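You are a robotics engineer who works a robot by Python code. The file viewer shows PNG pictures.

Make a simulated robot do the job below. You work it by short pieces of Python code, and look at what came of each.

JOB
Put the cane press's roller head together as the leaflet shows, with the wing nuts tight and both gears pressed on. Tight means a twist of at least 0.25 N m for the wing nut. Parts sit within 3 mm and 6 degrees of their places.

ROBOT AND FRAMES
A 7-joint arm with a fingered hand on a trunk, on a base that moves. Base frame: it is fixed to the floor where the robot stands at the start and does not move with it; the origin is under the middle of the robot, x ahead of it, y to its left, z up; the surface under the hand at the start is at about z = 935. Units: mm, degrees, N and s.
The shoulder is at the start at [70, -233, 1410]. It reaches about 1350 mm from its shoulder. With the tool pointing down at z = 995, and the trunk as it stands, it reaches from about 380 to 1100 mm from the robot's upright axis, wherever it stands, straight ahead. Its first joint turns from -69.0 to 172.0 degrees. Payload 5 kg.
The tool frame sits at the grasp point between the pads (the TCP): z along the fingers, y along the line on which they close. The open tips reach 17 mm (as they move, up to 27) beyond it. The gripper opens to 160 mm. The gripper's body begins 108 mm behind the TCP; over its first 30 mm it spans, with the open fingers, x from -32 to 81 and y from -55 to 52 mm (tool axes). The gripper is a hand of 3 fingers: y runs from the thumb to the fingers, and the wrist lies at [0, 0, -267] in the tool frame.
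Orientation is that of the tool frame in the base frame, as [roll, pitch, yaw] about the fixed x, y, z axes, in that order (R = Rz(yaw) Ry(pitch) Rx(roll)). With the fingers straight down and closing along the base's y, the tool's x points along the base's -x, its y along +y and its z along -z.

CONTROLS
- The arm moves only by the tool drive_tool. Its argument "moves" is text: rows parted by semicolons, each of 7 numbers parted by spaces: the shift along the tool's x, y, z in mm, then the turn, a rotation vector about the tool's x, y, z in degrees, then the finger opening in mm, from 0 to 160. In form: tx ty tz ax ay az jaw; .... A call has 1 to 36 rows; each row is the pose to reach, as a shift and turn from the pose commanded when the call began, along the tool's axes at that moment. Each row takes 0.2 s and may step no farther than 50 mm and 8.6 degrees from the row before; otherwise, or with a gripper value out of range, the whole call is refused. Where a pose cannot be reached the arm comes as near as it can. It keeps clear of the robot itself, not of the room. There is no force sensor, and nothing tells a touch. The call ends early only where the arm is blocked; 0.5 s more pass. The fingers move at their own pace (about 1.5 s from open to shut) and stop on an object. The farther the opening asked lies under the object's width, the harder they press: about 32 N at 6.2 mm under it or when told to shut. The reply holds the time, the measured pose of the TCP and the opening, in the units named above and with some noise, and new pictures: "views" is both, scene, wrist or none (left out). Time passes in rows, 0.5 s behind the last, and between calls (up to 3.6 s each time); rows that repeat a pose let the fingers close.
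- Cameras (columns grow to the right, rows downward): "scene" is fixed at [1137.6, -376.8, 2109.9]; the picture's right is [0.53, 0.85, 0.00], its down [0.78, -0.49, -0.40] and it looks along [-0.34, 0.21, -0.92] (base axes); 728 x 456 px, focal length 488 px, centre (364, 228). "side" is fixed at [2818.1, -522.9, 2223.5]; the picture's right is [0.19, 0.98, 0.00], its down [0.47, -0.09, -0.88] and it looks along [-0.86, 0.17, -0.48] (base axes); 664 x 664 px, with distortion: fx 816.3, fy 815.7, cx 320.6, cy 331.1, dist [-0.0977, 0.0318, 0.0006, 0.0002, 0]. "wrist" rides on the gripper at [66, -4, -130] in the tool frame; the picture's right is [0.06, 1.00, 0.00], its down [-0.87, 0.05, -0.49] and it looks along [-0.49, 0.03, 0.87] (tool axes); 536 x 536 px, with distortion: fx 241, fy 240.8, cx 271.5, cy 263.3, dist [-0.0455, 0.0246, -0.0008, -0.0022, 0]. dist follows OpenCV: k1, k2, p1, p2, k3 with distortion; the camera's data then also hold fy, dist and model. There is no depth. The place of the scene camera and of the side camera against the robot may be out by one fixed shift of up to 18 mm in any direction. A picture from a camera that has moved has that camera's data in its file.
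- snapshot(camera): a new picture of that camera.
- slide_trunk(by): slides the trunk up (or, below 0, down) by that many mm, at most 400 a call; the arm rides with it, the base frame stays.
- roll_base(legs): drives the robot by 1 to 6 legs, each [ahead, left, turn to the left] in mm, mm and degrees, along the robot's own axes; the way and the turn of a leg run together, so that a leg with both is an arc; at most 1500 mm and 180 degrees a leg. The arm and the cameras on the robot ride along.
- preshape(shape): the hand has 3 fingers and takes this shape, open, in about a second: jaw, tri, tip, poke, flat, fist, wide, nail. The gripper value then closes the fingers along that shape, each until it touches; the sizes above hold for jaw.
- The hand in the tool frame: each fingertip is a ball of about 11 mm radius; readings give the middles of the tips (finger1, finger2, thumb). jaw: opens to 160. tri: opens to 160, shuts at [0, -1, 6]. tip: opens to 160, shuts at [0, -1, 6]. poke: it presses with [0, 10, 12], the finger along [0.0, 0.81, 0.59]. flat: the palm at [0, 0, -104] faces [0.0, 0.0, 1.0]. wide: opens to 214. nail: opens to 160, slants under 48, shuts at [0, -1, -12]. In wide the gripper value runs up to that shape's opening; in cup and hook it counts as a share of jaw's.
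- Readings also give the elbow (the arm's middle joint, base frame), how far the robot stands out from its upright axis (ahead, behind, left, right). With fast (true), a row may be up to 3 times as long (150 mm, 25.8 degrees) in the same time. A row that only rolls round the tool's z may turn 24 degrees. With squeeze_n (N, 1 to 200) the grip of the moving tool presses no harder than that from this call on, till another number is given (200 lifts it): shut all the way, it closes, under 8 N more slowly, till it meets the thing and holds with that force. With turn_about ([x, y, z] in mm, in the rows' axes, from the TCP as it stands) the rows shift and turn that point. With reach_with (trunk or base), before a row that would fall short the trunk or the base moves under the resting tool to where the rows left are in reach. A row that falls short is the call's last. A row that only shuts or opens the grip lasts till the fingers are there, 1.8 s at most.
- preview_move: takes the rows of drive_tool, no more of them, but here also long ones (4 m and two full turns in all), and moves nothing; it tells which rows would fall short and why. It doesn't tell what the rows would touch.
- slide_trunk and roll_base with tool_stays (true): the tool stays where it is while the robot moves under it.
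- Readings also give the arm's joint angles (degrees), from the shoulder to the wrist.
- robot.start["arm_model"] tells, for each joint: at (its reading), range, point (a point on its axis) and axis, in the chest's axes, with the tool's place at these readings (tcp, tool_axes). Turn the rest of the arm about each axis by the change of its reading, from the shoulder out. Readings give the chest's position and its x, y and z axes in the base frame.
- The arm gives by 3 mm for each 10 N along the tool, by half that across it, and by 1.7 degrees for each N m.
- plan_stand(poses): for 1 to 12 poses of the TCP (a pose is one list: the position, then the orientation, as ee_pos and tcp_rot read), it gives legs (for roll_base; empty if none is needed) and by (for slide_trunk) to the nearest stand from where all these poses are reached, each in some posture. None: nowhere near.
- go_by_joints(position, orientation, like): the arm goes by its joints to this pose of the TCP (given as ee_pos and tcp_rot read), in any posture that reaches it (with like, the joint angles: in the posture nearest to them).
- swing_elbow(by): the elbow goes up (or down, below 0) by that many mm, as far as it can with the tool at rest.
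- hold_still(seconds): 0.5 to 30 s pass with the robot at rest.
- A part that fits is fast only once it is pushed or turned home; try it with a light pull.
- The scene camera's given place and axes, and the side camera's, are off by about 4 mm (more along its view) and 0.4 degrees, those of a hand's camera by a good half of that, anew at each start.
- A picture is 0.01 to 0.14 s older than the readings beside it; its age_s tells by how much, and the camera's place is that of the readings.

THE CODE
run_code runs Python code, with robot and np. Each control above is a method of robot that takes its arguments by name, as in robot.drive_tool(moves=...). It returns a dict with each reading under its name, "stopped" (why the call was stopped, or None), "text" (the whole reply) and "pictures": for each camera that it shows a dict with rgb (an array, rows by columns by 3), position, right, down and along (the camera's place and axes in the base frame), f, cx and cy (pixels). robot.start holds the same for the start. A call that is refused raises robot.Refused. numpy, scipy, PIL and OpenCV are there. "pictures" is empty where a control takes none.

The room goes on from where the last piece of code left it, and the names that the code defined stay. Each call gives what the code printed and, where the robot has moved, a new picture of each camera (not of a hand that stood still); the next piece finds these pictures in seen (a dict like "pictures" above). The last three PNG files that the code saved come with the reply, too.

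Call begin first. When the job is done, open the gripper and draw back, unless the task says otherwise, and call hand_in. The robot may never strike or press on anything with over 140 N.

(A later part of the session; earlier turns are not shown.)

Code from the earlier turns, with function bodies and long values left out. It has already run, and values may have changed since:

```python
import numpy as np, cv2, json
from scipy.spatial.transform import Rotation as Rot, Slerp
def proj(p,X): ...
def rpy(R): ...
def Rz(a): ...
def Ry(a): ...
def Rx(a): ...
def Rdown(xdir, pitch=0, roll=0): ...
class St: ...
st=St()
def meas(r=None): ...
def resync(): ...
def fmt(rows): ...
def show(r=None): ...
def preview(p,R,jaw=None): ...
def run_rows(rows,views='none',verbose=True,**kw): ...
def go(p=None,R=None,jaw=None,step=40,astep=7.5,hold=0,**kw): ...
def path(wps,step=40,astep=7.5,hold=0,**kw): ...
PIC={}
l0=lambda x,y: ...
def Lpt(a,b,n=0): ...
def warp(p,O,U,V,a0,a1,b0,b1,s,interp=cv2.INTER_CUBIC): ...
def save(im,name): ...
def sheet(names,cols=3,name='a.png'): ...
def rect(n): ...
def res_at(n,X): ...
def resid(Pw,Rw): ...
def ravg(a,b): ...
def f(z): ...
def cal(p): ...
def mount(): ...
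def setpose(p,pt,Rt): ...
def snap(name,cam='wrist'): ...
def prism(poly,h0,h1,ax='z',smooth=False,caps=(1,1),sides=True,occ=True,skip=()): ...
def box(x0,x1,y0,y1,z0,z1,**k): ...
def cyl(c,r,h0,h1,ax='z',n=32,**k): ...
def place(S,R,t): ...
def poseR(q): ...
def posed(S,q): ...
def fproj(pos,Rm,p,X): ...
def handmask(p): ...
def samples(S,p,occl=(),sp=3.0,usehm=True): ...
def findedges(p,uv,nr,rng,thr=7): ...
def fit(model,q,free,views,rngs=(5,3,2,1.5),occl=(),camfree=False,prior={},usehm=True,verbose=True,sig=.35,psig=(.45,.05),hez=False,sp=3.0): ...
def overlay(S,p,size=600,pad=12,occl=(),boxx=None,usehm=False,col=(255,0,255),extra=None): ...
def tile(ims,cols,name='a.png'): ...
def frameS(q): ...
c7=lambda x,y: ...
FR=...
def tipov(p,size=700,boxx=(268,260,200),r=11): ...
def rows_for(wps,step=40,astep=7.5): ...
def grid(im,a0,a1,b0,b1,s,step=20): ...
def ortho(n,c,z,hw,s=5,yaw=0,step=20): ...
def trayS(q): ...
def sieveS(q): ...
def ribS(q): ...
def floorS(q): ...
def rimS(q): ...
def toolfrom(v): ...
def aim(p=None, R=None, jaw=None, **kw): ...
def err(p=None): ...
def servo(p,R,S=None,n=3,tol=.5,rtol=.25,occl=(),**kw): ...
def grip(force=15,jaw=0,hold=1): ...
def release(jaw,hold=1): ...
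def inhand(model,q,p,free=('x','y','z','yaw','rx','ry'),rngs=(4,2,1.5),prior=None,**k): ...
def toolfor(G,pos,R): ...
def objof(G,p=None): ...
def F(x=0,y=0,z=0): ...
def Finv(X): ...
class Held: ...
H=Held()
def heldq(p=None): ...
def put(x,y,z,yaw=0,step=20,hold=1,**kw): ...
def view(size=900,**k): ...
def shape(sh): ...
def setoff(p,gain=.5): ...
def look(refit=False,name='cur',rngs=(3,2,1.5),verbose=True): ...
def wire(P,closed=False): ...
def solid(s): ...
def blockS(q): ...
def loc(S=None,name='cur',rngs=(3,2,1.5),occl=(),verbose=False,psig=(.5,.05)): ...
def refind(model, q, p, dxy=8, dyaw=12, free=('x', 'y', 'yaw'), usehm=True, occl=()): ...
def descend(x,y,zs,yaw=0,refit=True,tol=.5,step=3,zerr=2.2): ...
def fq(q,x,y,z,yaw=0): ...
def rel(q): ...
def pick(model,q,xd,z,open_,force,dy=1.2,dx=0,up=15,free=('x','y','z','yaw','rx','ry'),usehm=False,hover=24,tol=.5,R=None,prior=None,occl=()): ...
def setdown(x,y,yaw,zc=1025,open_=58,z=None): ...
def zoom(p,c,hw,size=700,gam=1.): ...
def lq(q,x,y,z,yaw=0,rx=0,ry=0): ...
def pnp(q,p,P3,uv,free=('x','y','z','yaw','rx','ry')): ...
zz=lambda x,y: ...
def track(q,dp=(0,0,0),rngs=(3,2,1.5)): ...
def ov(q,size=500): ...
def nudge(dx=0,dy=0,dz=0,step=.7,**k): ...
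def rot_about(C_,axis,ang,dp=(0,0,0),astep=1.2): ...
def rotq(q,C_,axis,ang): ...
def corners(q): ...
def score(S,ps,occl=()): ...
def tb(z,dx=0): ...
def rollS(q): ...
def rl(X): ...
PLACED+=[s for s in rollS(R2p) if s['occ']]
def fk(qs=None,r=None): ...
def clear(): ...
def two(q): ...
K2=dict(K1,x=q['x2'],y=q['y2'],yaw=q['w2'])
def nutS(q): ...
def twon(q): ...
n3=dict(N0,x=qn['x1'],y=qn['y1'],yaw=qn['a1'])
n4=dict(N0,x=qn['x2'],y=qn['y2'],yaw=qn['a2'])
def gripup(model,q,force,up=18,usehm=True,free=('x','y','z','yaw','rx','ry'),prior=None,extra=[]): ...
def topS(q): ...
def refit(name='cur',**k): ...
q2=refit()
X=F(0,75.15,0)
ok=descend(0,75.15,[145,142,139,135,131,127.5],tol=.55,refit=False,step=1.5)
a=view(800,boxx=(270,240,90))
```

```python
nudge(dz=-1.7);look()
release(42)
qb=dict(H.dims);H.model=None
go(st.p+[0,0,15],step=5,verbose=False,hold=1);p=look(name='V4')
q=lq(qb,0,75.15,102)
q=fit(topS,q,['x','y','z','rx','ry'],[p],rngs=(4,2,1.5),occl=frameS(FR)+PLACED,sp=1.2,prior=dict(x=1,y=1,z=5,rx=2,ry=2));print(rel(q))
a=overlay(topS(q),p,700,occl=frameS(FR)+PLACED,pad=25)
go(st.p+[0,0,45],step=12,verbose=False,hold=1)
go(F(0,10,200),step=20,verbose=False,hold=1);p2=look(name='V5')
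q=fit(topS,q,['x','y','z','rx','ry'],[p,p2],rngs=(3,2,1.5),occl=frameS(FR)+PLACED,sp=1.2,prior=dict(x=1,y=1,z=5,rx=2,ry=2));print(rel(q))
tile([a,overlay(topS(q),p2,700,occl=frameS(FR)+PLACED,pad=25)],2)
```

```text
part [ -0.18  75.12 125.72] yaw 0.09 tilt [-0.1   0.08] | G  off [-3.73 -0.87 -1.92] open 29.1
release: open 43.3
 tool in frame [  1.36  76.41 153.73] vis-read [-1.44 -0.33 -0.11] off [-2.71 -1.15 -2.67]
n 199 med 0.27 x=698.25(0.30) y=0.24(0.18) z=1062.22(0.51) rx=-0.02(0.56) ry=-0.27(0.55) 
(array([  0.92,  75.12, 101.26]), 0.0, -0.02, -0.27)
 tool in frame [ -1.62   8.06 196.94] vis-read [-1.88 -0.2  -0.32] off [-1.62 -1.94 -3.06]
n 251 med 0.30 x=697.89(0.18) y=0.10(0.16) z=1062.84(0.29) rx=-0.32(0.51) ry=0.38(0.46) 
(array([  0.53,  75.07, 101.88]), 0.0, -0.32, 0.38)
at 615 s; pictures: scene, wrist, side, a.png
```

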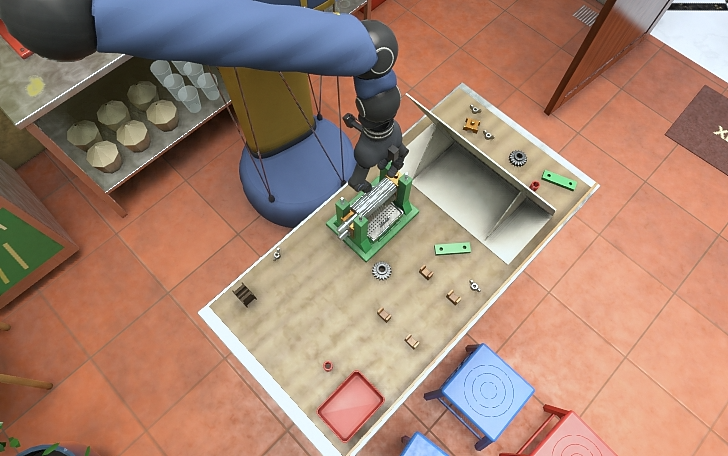

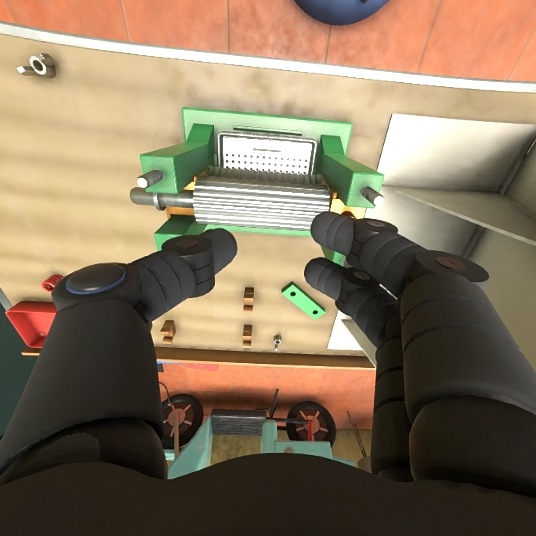

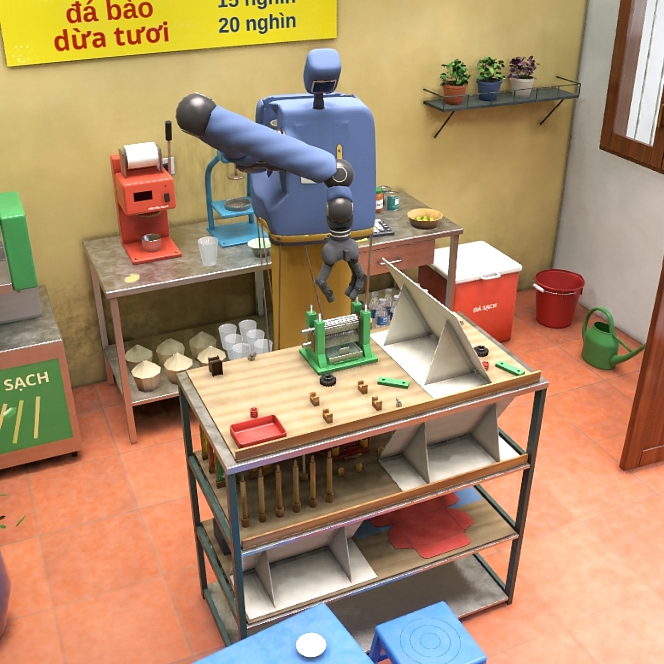

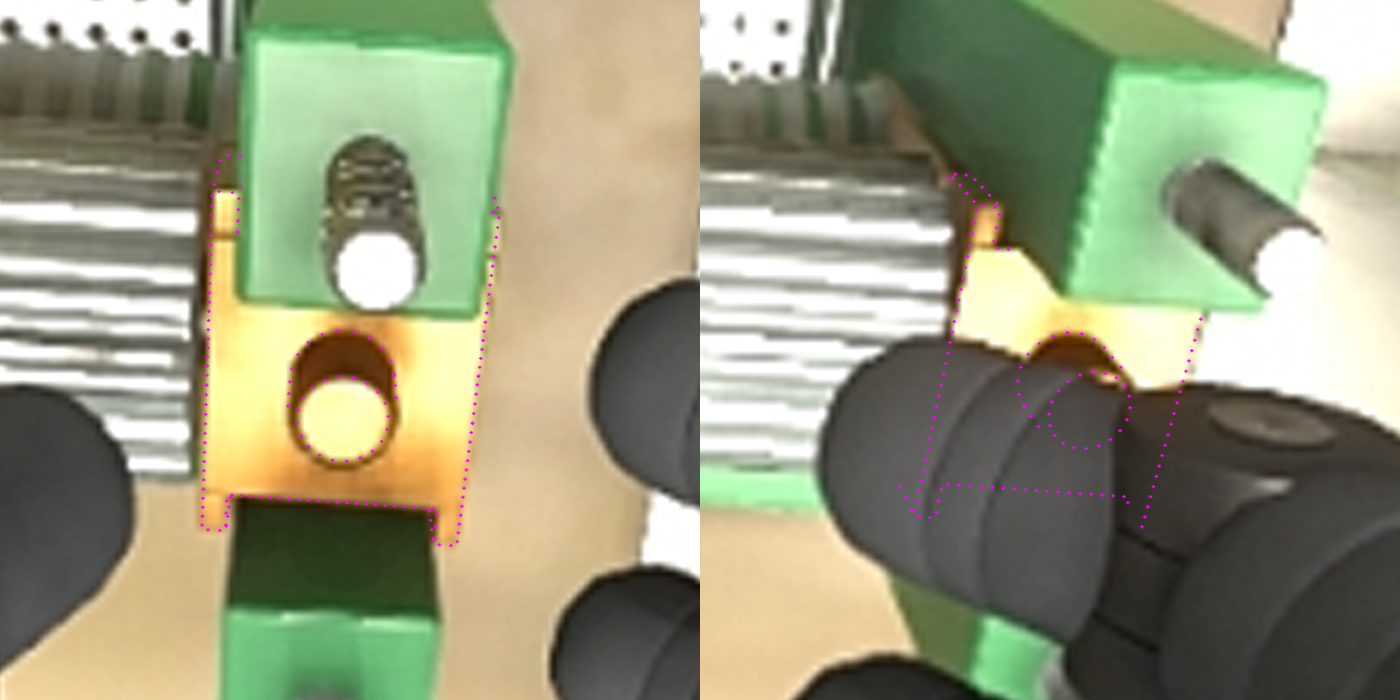

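```python
TP1=lq(qb,0.5,75.1,101.8);PLACED+=[s for s in topS(TP1) if s['occ']]
Rg=Rdown(218.3)
go([700,-40,1300],Rdown(205),jaw=37,step=35,verbose=False)
go([622,321,1300],Rg,step=40,verbose=False)
go([622,321,1030],step=30,verbose=False,hold=1);clear()
MAP=topS(K2)+nutS(n4)+nutS(n3)
loc(MAP,rngs=(6,3,1.5),psig=(1.5,.08))
pg=np.array([K2['x'],K2['y'],962.9])+Rg[:,1]*0.2+Rg[:,0]*-2
for dz in (35,22,10):
    aim(pg+[0,0,dz],Rg,verbose=False,hold=1,step=8);loc(MAP,psig=(1.2,.06));print(err(),st.last['opening'],st.last['fingertips'])
clear()
save(overlay(MAP,'cur',1000,usehm=True,pad=30),'a.png')
```

```text
axis-to-leaflet (upper,fore,w1,w2) [405, 254, 226, 199] q [110.8, -14.1, -117.0, 91.7, -57.3, 19.0, 67.8] elbow [576.6, -63.4, 1592.7]
[ 0.81  1.13 -1.44 -0.01 -0.02 -0.04] 36.5 [[15.1, 28.6, 7.2], [-15.3, 29.3, 7.2], [0.0, -32.5, 4.3]]
[-0.47 -0.48 -0.32  0.03  0.11 -0.07] 36.5 [[15.1, 28.6, 7.2], [-15.3, 29.3, 7.2], [0.0, -32.5, 4.3]]
[-0.33  0.85  0.07 -0.01  0.07 -0.08] 36.5 [[15.1, 28.6, 7.2], [-15.3, 29.3, 7.2], [0.0, -32.5, 4.3]]
axis-to-leaflet (upper,fore,w1,w2) [360, 213, 204, 177] q [105.9, -15.5, -119.1, 88.5, -56.9, 16.0, 66.5] elbow [586.0, -49.7, 1545.0]
at 626 s; pictures: scene, wrist, side, a.png
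```

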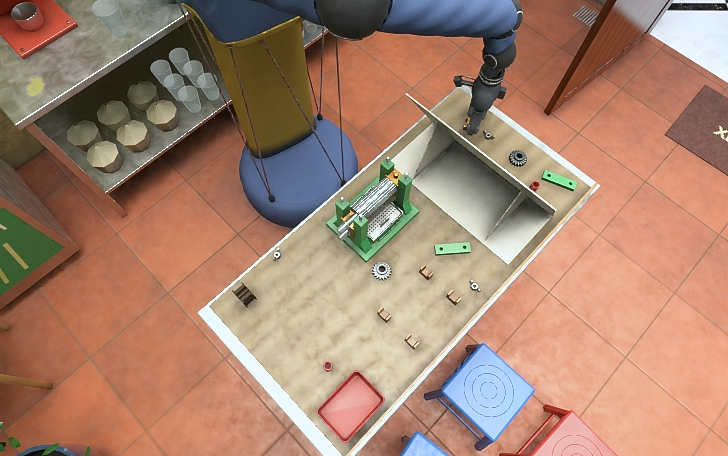

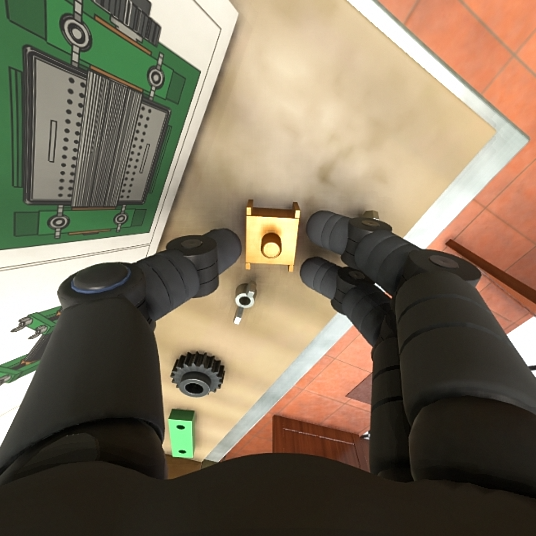

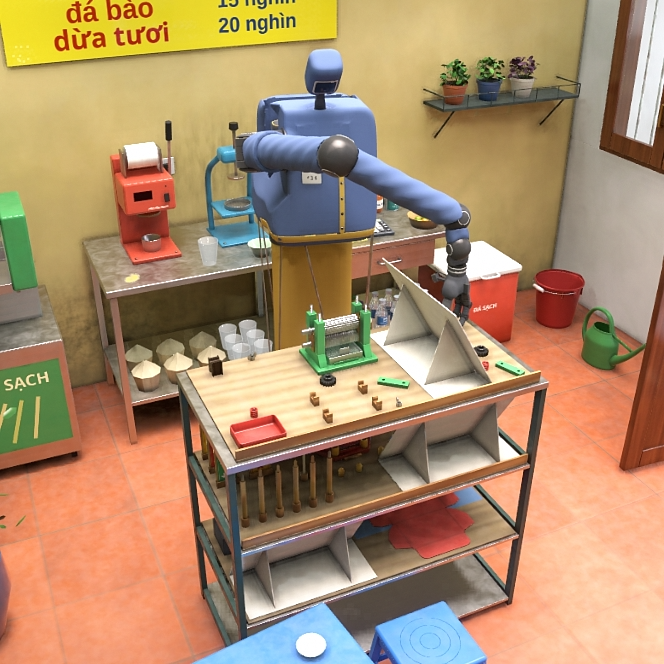

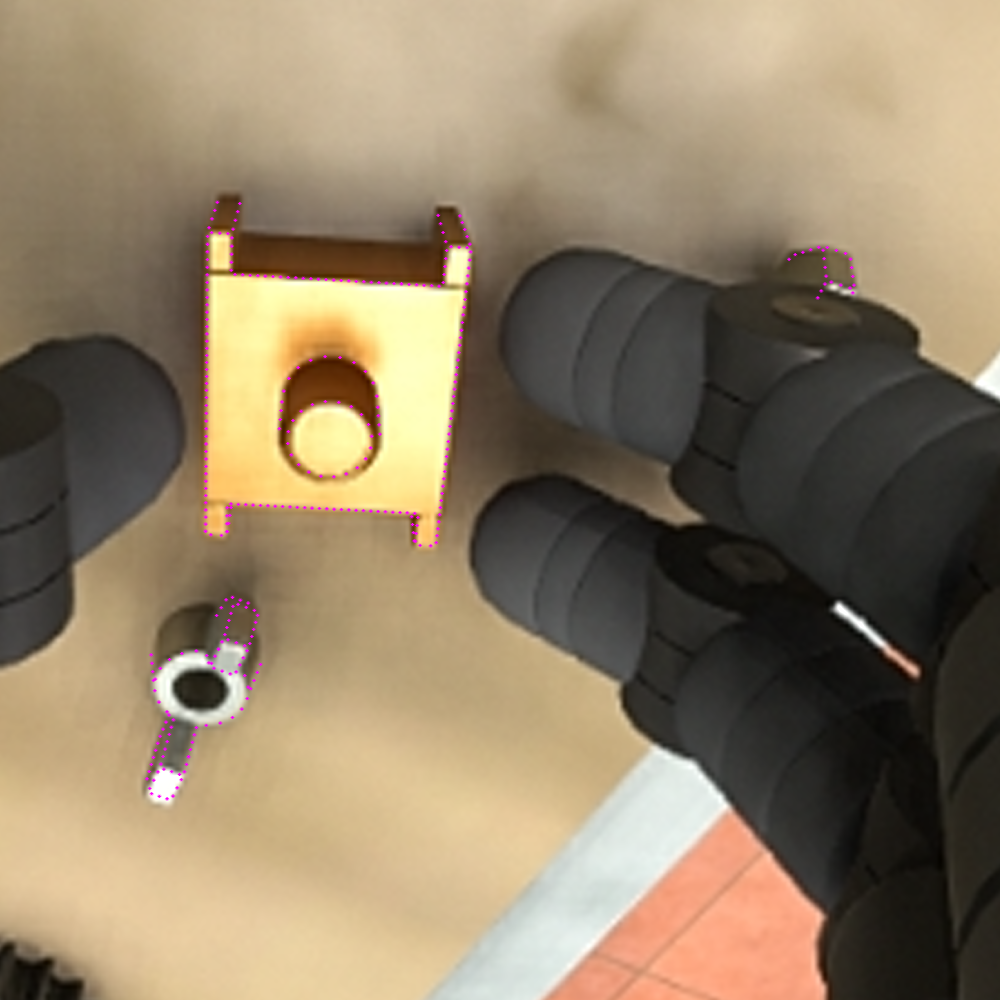

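```python
pg=np.array([K2['x'],K2['y'],963.5])+Rg[:,1]*0.8+Rg[:,0]*-1.5
for dz in (4,0):
    aim(pg+[0,0,dz],Rg,verbose=False,hold=1,step=3);loc(MAP,psig=(1.2,.06));print(err())
if abs(err()[2])>.6 or np.abs(err()[:2]).max()>1:
    aim(pg,Rg,verbose=False,hold=1,step=3);loc(MAP,psig=(1.2,.06));print(err())
gripup(topS,K2,12,extra=nutS(n4))
```

```text
[ 0.89  0.15  0.4  -0.02  0.08 -0.03]
[ 2.12  1.19  0.14 -0.01  0.05 -0.07]
[-1.78 -1.19 -0.82  0.04  0.09 -0.08]
grip: open 25.8 tips [ 15.1  23.3   7.2 -15.1  23.4   5.4   0.2 -25.6   4. ] pos err [-2.1  -2.19 -1.26]
n 212 med 0.33 x=622.17(0.21) y=321.93(0.20) z=965.85(0.38) yaw=38.10(0.18) rx=-0.96(0.41) ry=0.55(0.40) 
G [-0.28 -1.41 14.92] open 25.7 [[15.1, 23.3, 7.2], [-15.1, 23.4, 5.4], [0.2, -25.6, 4.0]]
at 631 s; pictures: scene, wrist, side, a.png
```

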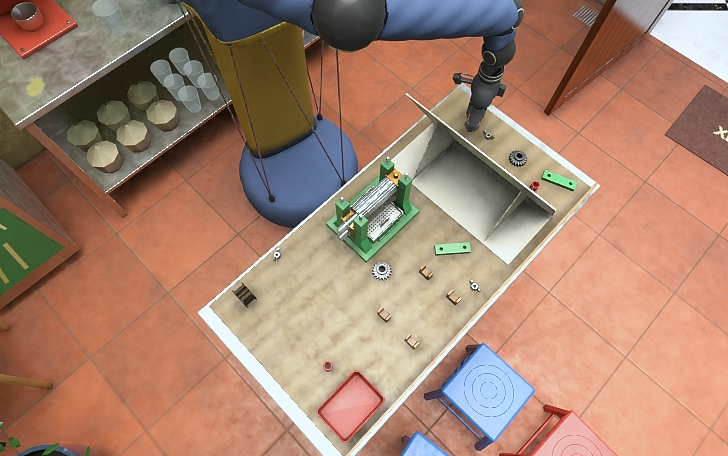

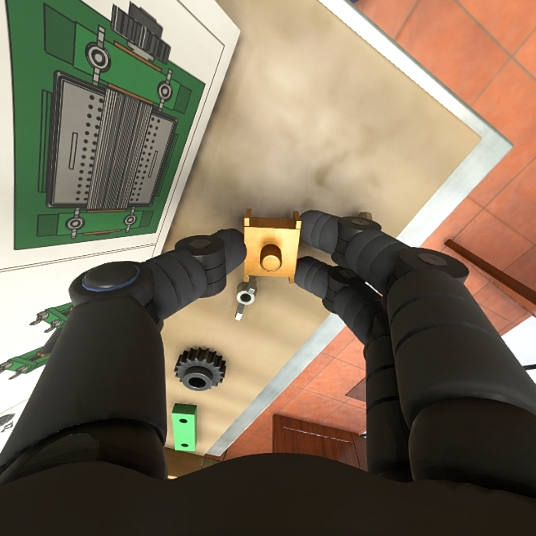

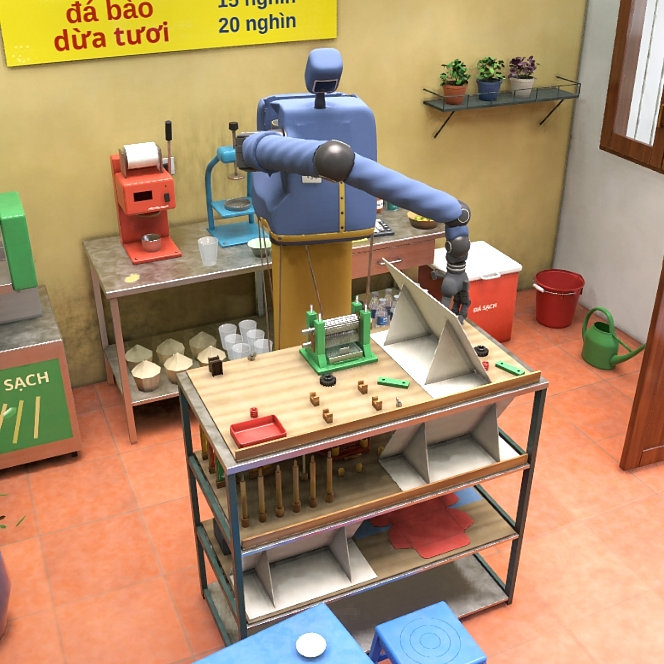

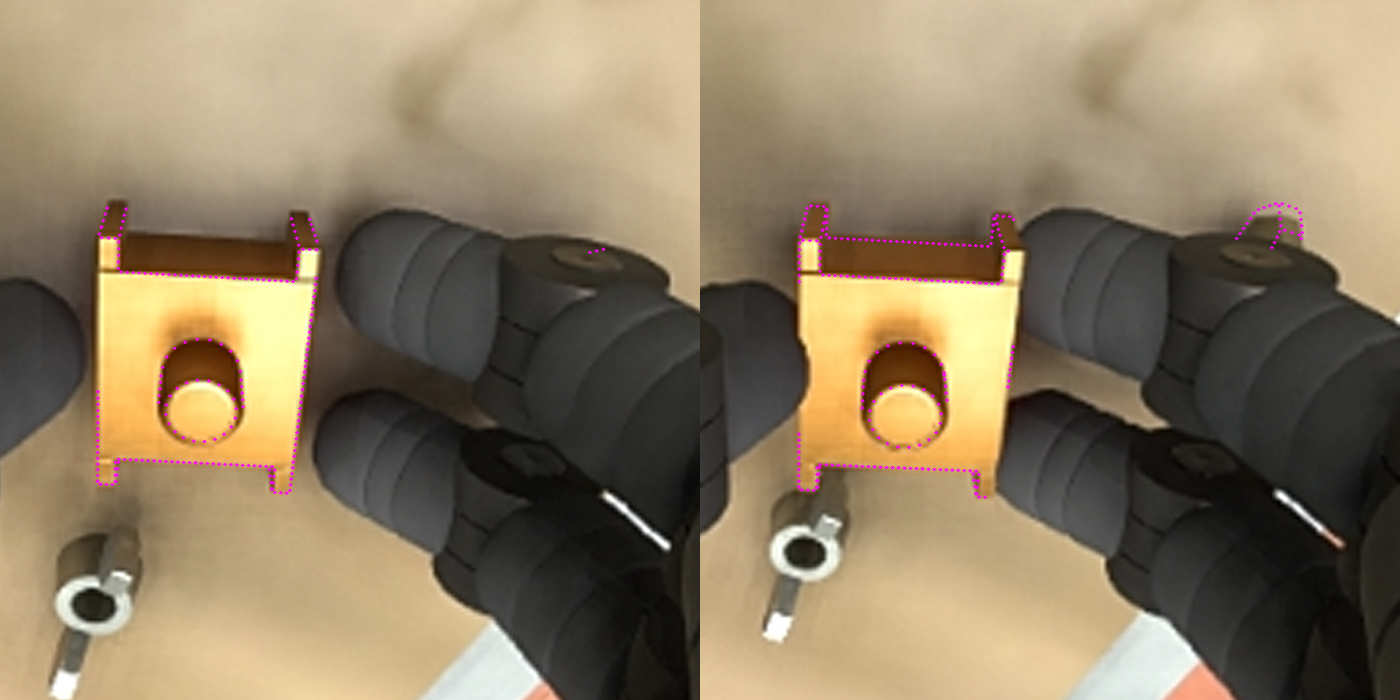

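```python
go([st.p[0],st.p[1]+3,1030],step=15,verbose=False,hold=1);refit('T5')
a=overlay(nutS(n3)+nutS(n4),'cur',700,usehm=True,pad=20)
go([622,325,1300],step=30,verbose=False)
X=F(0,-20,0)
go([X[0],X[1],1300],Rdown(192.6),step=30,verbose=False)
put(0,-75.15,200,step=25)
look(True)
put(0,-75.15,170,step=10);look(True)
put(0,-75.15,152,step=5);look(True)
put(0,-75.15,147,step=3);look(True)
tile([a,view(700,boxx=(270,240,90))],2)
```

```text
n 321 med 0.32 x=620.14(0.13) y=324.18(0.12) z=1014.87(0.31) yaw=38.14(0.15) rx=-1.08(0.34) ry=1.70(0.24) 
G [ 0.59 -1.51 13.9 ] rot [1.08 1.71 0.04] open 25.7 [[15.1, 23.3, 7.2], [-15.1, 23.4, 5.4], [0.2, -25.6, 4.0]]
 part [  4.25 -76.87 198.46] yaw 0.45 tilt [0.16 0.21] | G [ 0.59 -1.46 13.63] off [-0.91 -1.86 -3.05] open 25.6
 part [ -1.11 -74.9  169.63] yaw -0.12 tilt [-0.27 -0.29] | G [ 0.51 -1.45 13.63] off [-2.13 -1.68 -3.41] open 25.6
 part [  0.31 -76.15 151.47] yaw 0.01 tilt [-0.02 -0.19] | G [ 0.77 -1.5  13.24] off [-1.6  -2.69 -4.32] open 25.6
 part [ -0.39 -74.95 147.43] yaw -0.14 tilt [-0.19 -0.21] | G [ 0.66 -1.47 13.3 ] off [-2.11 -2.56 -3.83] open 25.6
at 644 s; pictures: scene, wrist, side, a.png
```

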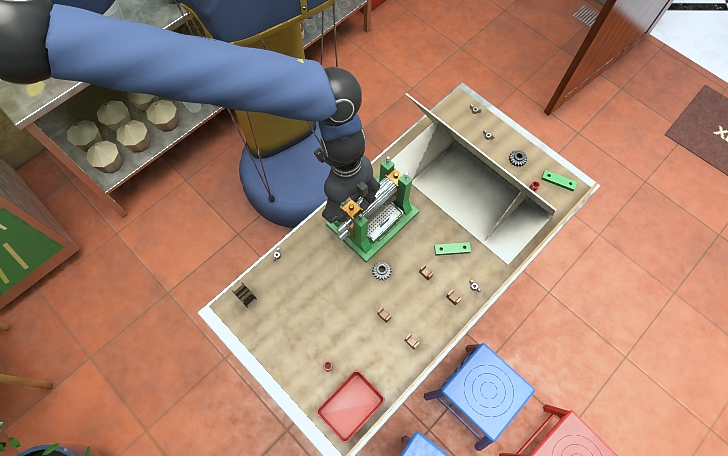

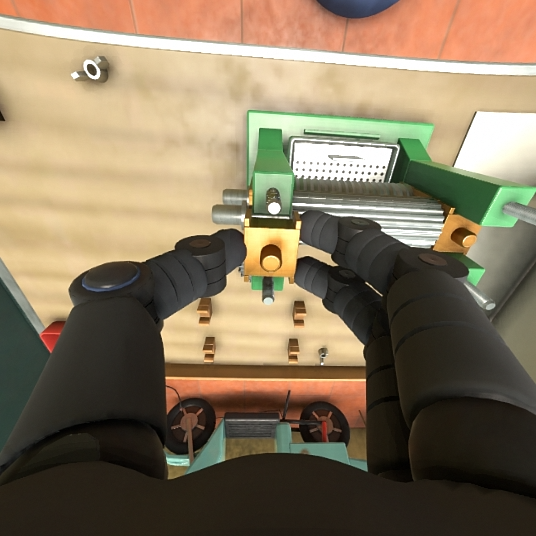

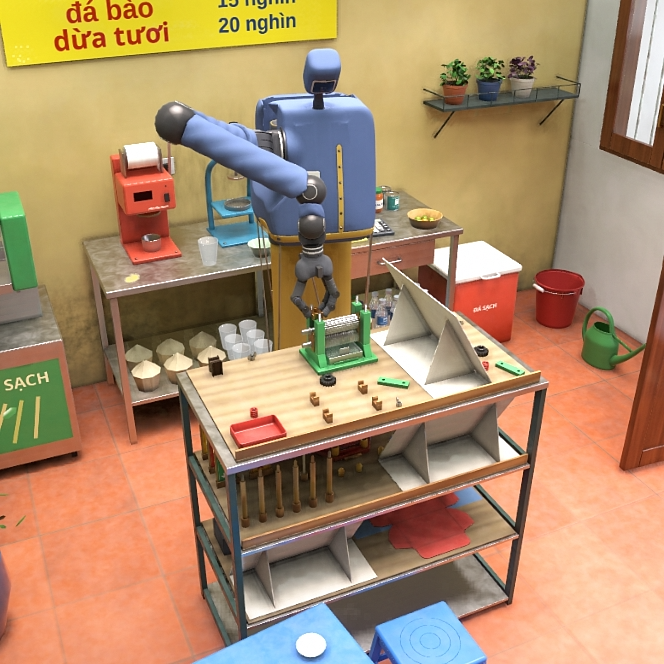

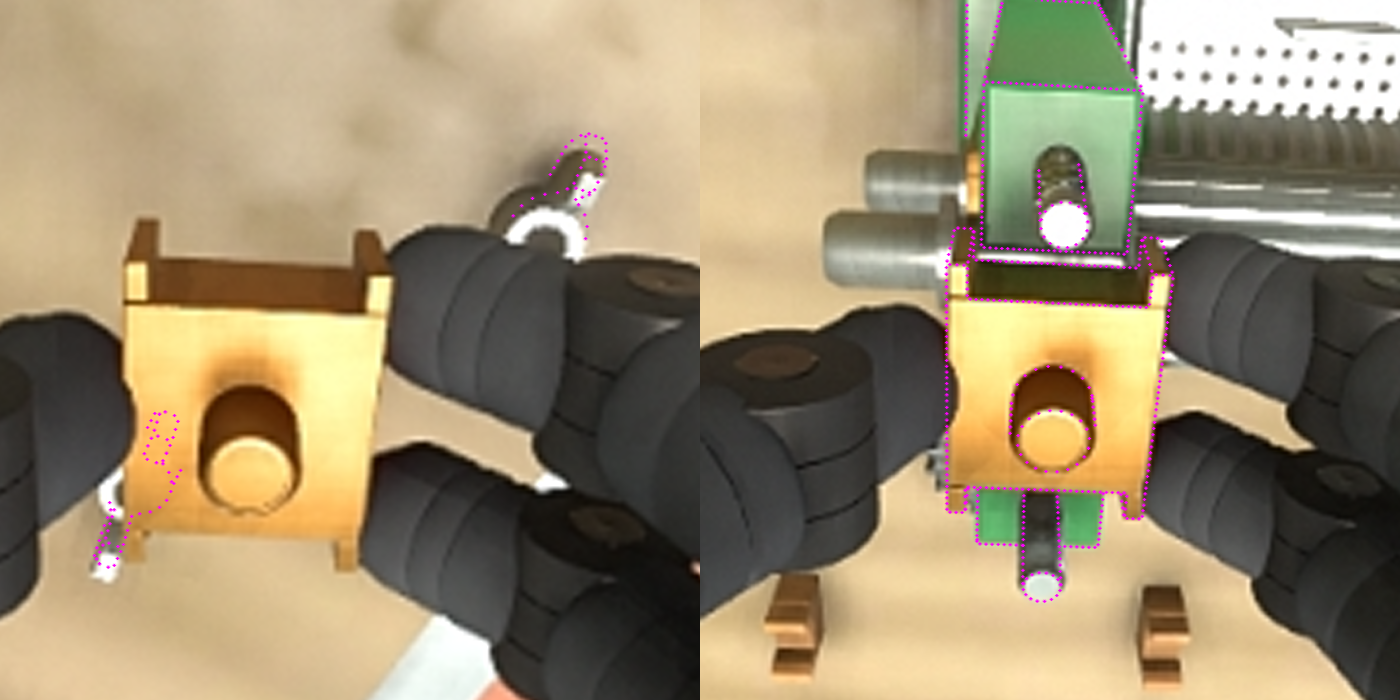

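```python
ok=descend(0,-75.3,[145,142,139,135,131,127,123.5],tol=.55,refit=False,step=1.5)
print(ok)
a=view(700,boxx=(270,240,90))
if ok:
    release(42)
    qb=dict(H.dims);H.model=None
    go(st.p+[0,0,18],step=5,verbose=False,hold=1);p=look(name='V6')
    q=lq(qb,0,-75.15,102)
    q=fit(topS,q,['x','y','z','rx','ry'],[p],rngs=(4,2,1.5),occl=frameS(FR)+PLACED,sp=1.2,prior=dict(x=1,y=1,z=5,rx=2,ry=2));print(rel(q))
    tile([a,overlay(topS(q),p,700,occl=frameS(FR)+PLACED,pad=25)],2)
```

```text
part [  0.53 -74.81 146.13] yaw -0.14 tilt [-0.2   0.42] | G  off [-1.62 -1.98 -2.71] open 25.6
 part [ -0.73 -75.29 142.12] yaw -0.13 tilt [ 0.21 -0.02] | G  off [-2.3  -1.98 -2.59] open 25.6
 part [ -0.19 -75.31 142.36] yaw -0.13 tilt [0.31 0.01] | G  off [-2.42 -1.98 -2.24] open 25.6
 part [ -0.04 -75.2  139.  ] yaw 0.36 tilt [0.07 0.27] | G  off [-2.45 -1.82 -2.24] open 25.6
 part [  0.08 -75.03 135.3 ] yaw 0.33 tilt [-0.08 -0.1 ] | G  off [-2.39 -1.57 -1.94] open 25.6
 part [  0.07 -75.15 130.6 ] yaw -0.13 tilt [ 0.1  -0.23] | G  off [-2.29 -1.47 -2.34] open 25.6
 part [  0.11 -75.48 126.82] yaw -0.11 tilt [-0.07  0.13] | G  off [-2.2  -1.62 -2.52] open 25.6
 part [ -0.11 -75.53 123.38] yaw -0.13 tilt [-0.1   0.13] | G  off [-2.33 -1.83 -2.64] open 25.6
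True
release: open 42.3
 tool in frame [  0.64 -73.81 154.33] vis-read [-0.99 -0.78 -1.21] off [-1.83 -1.33 -3.03]
n 195 med 0.23 x=731.37(0.27) y=-146.39(0.18) z=1061.86(0.45) rx=0.14(0.59) ry=-0.32(0.55) 
(array([  1.14, -75.2 , 100.9 ]), 0.0, 0.14, -0.32)
at 654 s; pictures: scene, wrist, side, a.png
```

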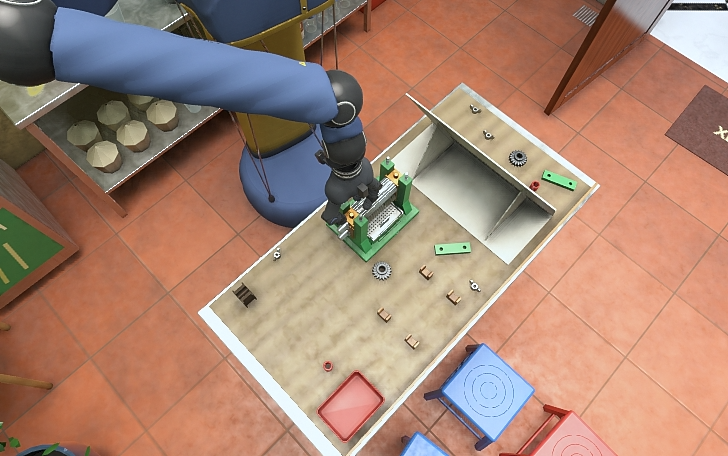

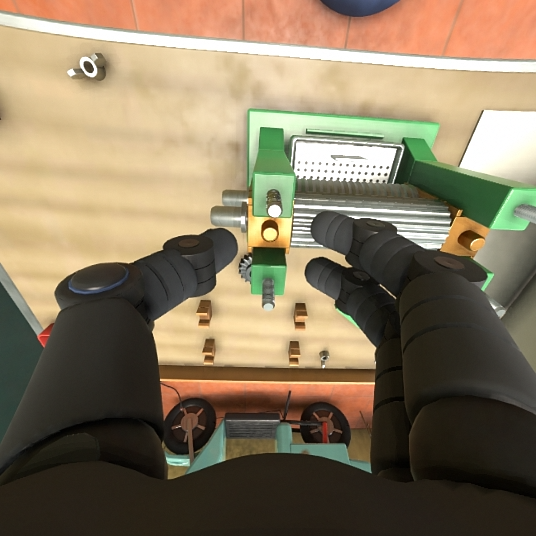

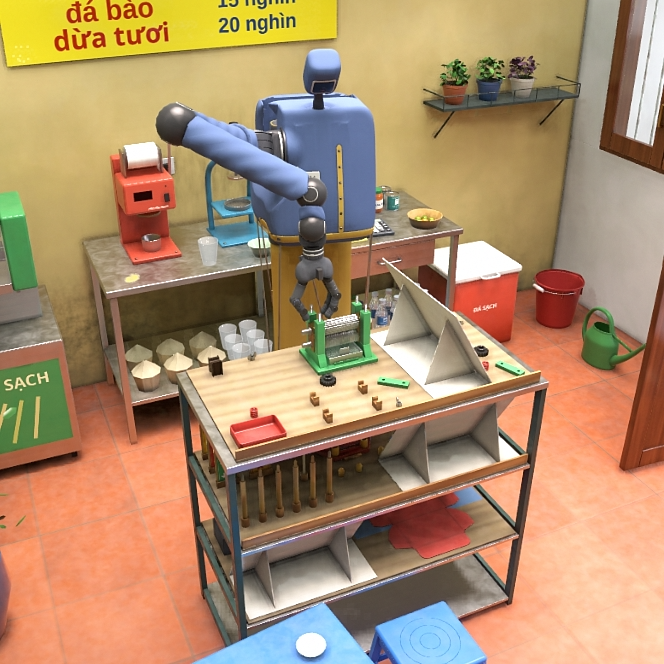

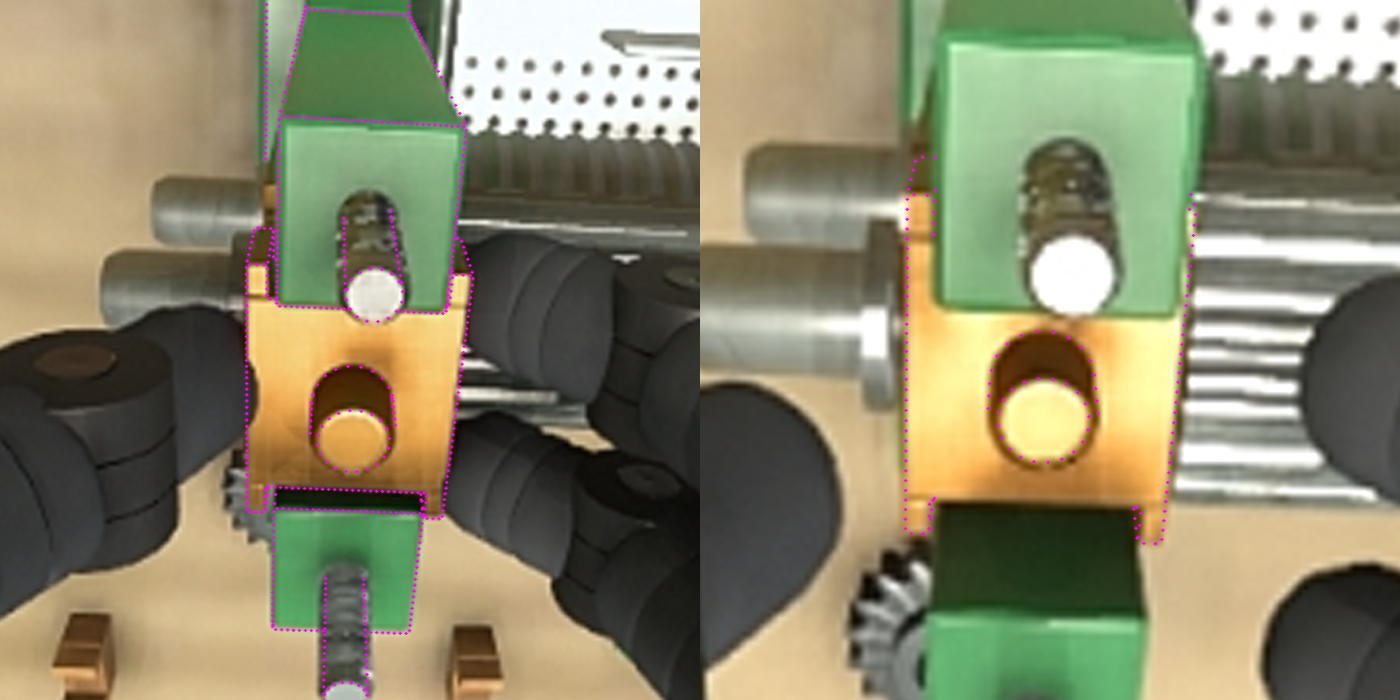

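```python
TP2=lq(qb,0.7,-75.2,101.6);PLACED+=[s for s in topS(TP2) if s['occ']]
go(F(0,-75,205),step=20,verbose=False)
go([940,-366,1120],Rdown(192.6),jaw=60,step=35,verbose=False)
go([930,-366,1020],step=30,verbose=False,hold=1);loc(None,'S0')
go([985,-366,1020],step=25,verbose=False,hold=1);loc(None,'S1')
go([1020,-360,1030],step=25,verbose=False,hold=1);loc(None,'S2')
go([975,-366,1020],Rdown(240),step=25,verbose=False,hold=1);loc(None,'S3')
ims=[]
for n in ['S0','S1','S2','S3']:
    uv=proj(PIC[n],[[974,-366,962]])[0];print(n,uv);ims.append(zoom(n,uv,40,700,.8))
tile(ims,2)
```

```text
S0 [255.46 267.09]
S1 [276.09 207.44]
S2 [281.8  156.53]
S3 [272.14 218.22]
at 665 s; pictures: scene, wrist, side, a.png
```

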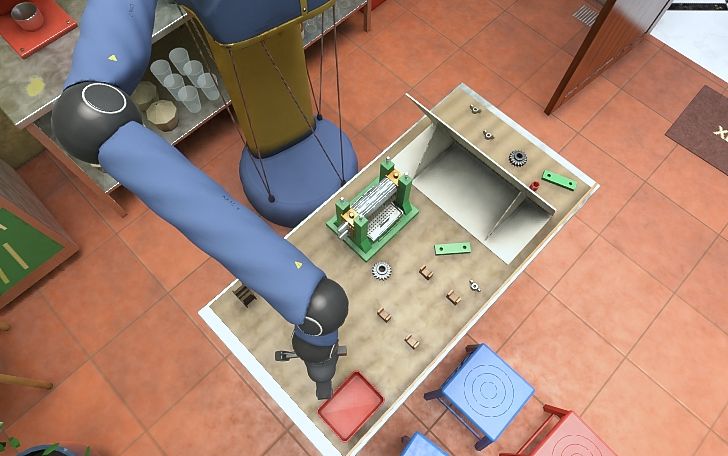

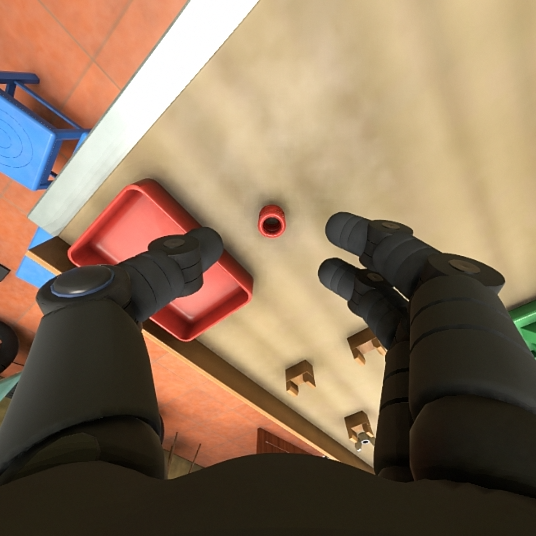

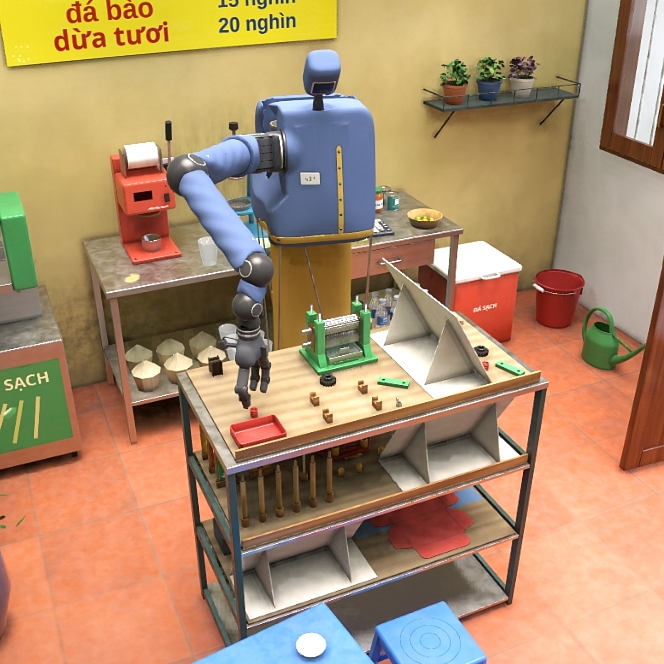

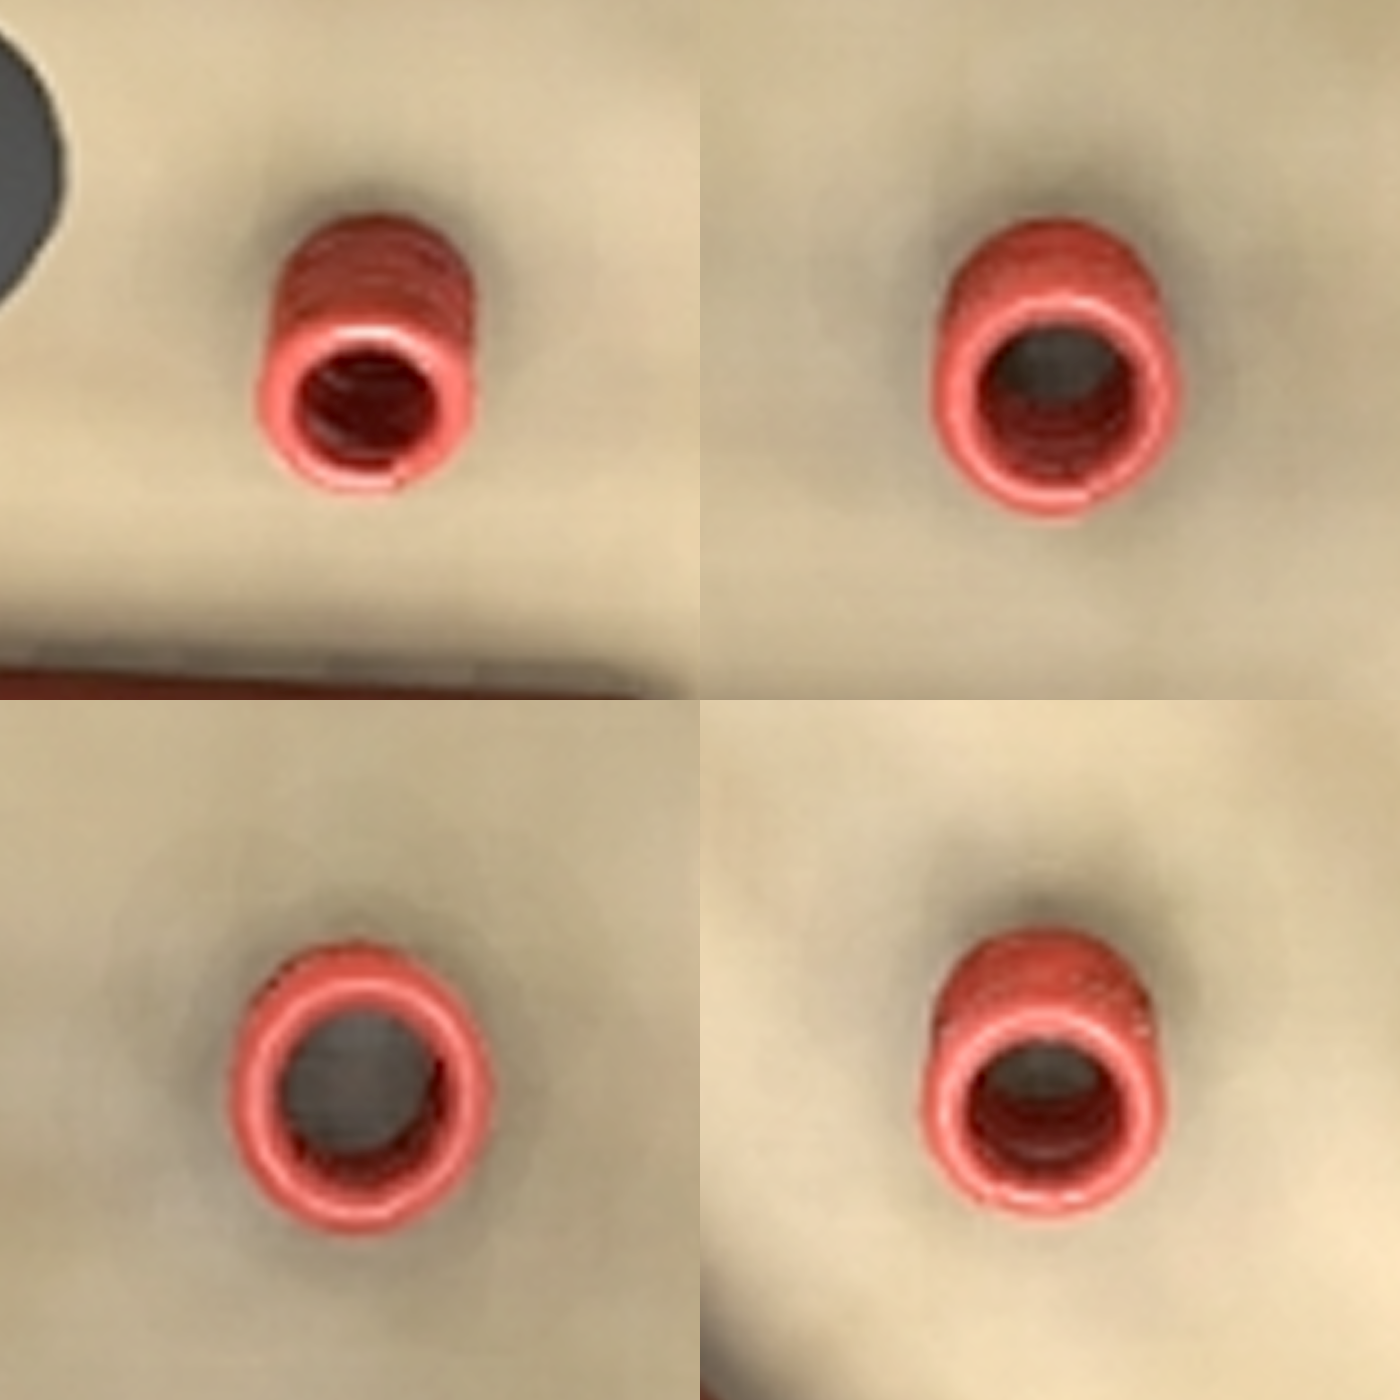

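```python
def sprS(q):
    w=(q['ro']-q['ri'])/2;a=np.arange(20)*np.pi/10
    S=[cyl((0,0),q['ro'],w,q['h']-w,n=24,caps=(1,1)),wire(np.c_[q['ri']*np.cos(a),q['ri']*np.sin(a),np.full(20,q['h']-w+.01)],True)]
    return posed(S,q)
S1=dict(x=974,y=-366,z=947.,yaw=0,ro=10.5,ri=7,h=26)
vs=[PIC[n] for n in ['S0','S1','S2','S3']]
S1=fit(sprS,S1,['x','y','h'],vs,rngs=(6,4,3),camfree=True,sp=1.,psig=(.5,.05))
S1=fit(sprS,S1,['x','y','h','ro','ri'],vs,rngs=(3,2,1.5),camfree=True,sp=1.,psig=(.5,.05))
tile([overlay(sprS(S1),v,450,pad=8) for v in fit.views],4)
```

```text
n 356 med 0.34 x=975.43(0.31) y=-364.49(0.29) h=26.56(0.57) 
n 386 med 0.38 x=975.75(0.30) y=-364.18(0.28) h=25.65(0.44) ro=10.69(0.07) ri=7.45(0.05)
at 665 s; pictures: a.png
```

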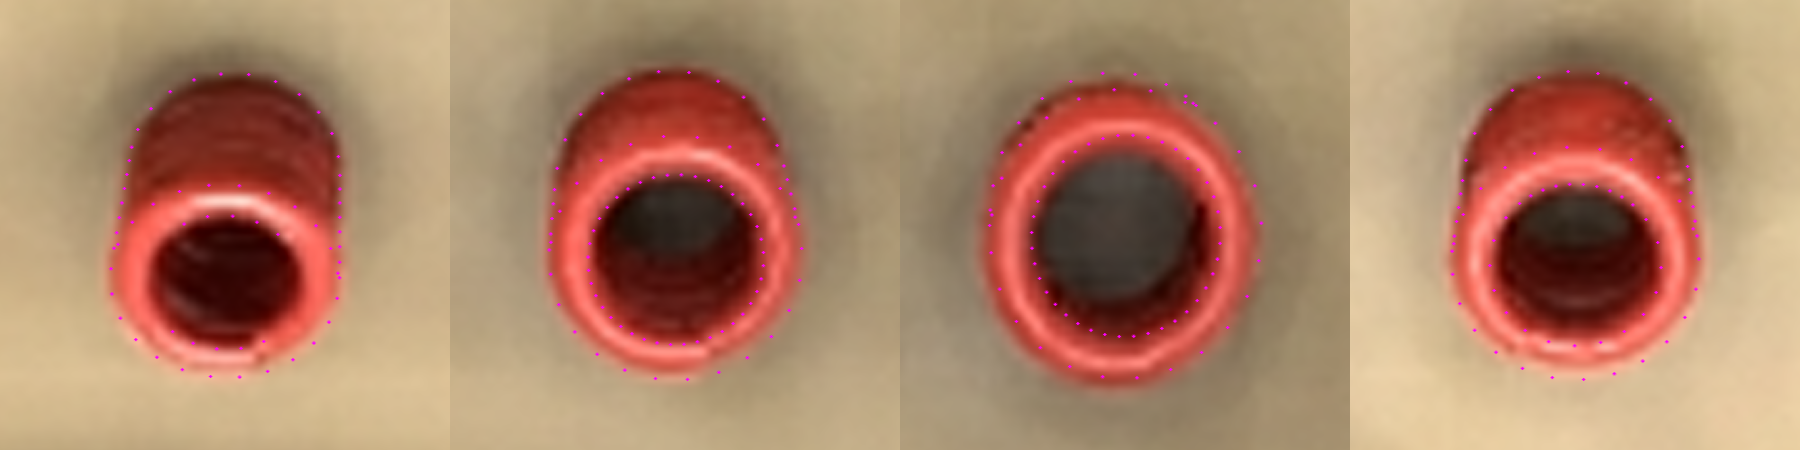

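```python
S1.update(ro=10.5,ri=7.2,h=25.8)
Rg=Rdown(192.6,0,-3.5)
def sprgrip(S_,Rg,zc=970.6,yc=2.2): return np.array([S_['x'],S_['y'],zc])-Rg@np.array([0,yc,5.3])
pg=sprgrip(S1,Rg);MAP=sprS(S1)
aim(pg+[0,0,35],Rg,jaw=24,verbose=False,hold=2,step=15);loc(MAP,rngs=(4,2,1.5));print(err(),st.last['opening'],st.last['fingertips'])
for dz in (16,6,0):
    aim(pg+[0,0,dz],Rg,verbose=False,hold=1,step=6);loc(MAP);print(err(),st.last['opening'],st.last['fingertips'])
save(overlay(MAP,'cur',900,pad=40),'a.png')
```

```text
[ 0.05 -0.7   0.49 -0.2   0.2  -0.05] 23.5 [[14.7, 23.3, 7.8], [-15.0, 22.9, 6.1], [0.2, -24.0, 4.2]]
[ 0.66 -0.67 -0.86 -0.25  0.2  -0.  ] 23.5 [[14.7, 23.3, 7.8], [-15.0, 22.9, 6.1], [0.2, -24.0, 4.2]]
[ 0.12  0.44 -0.27  0.26 -0.02 -0.02] 23.5 [[14.7, 23.3, 7.8], [-15.0, 22.9, 6.1], [0.2, -24.0, 4.2]]
[ 0.26 -0.29  1.32  0.28 -0.07 -0.04] 23.5 [[14.7, 23.3, 7.8], [-15.0, 22.9, 6.1], [0.2, -24.0, 4.2]]
at 669 s; pictures: scene, wrist, side, a.png
```

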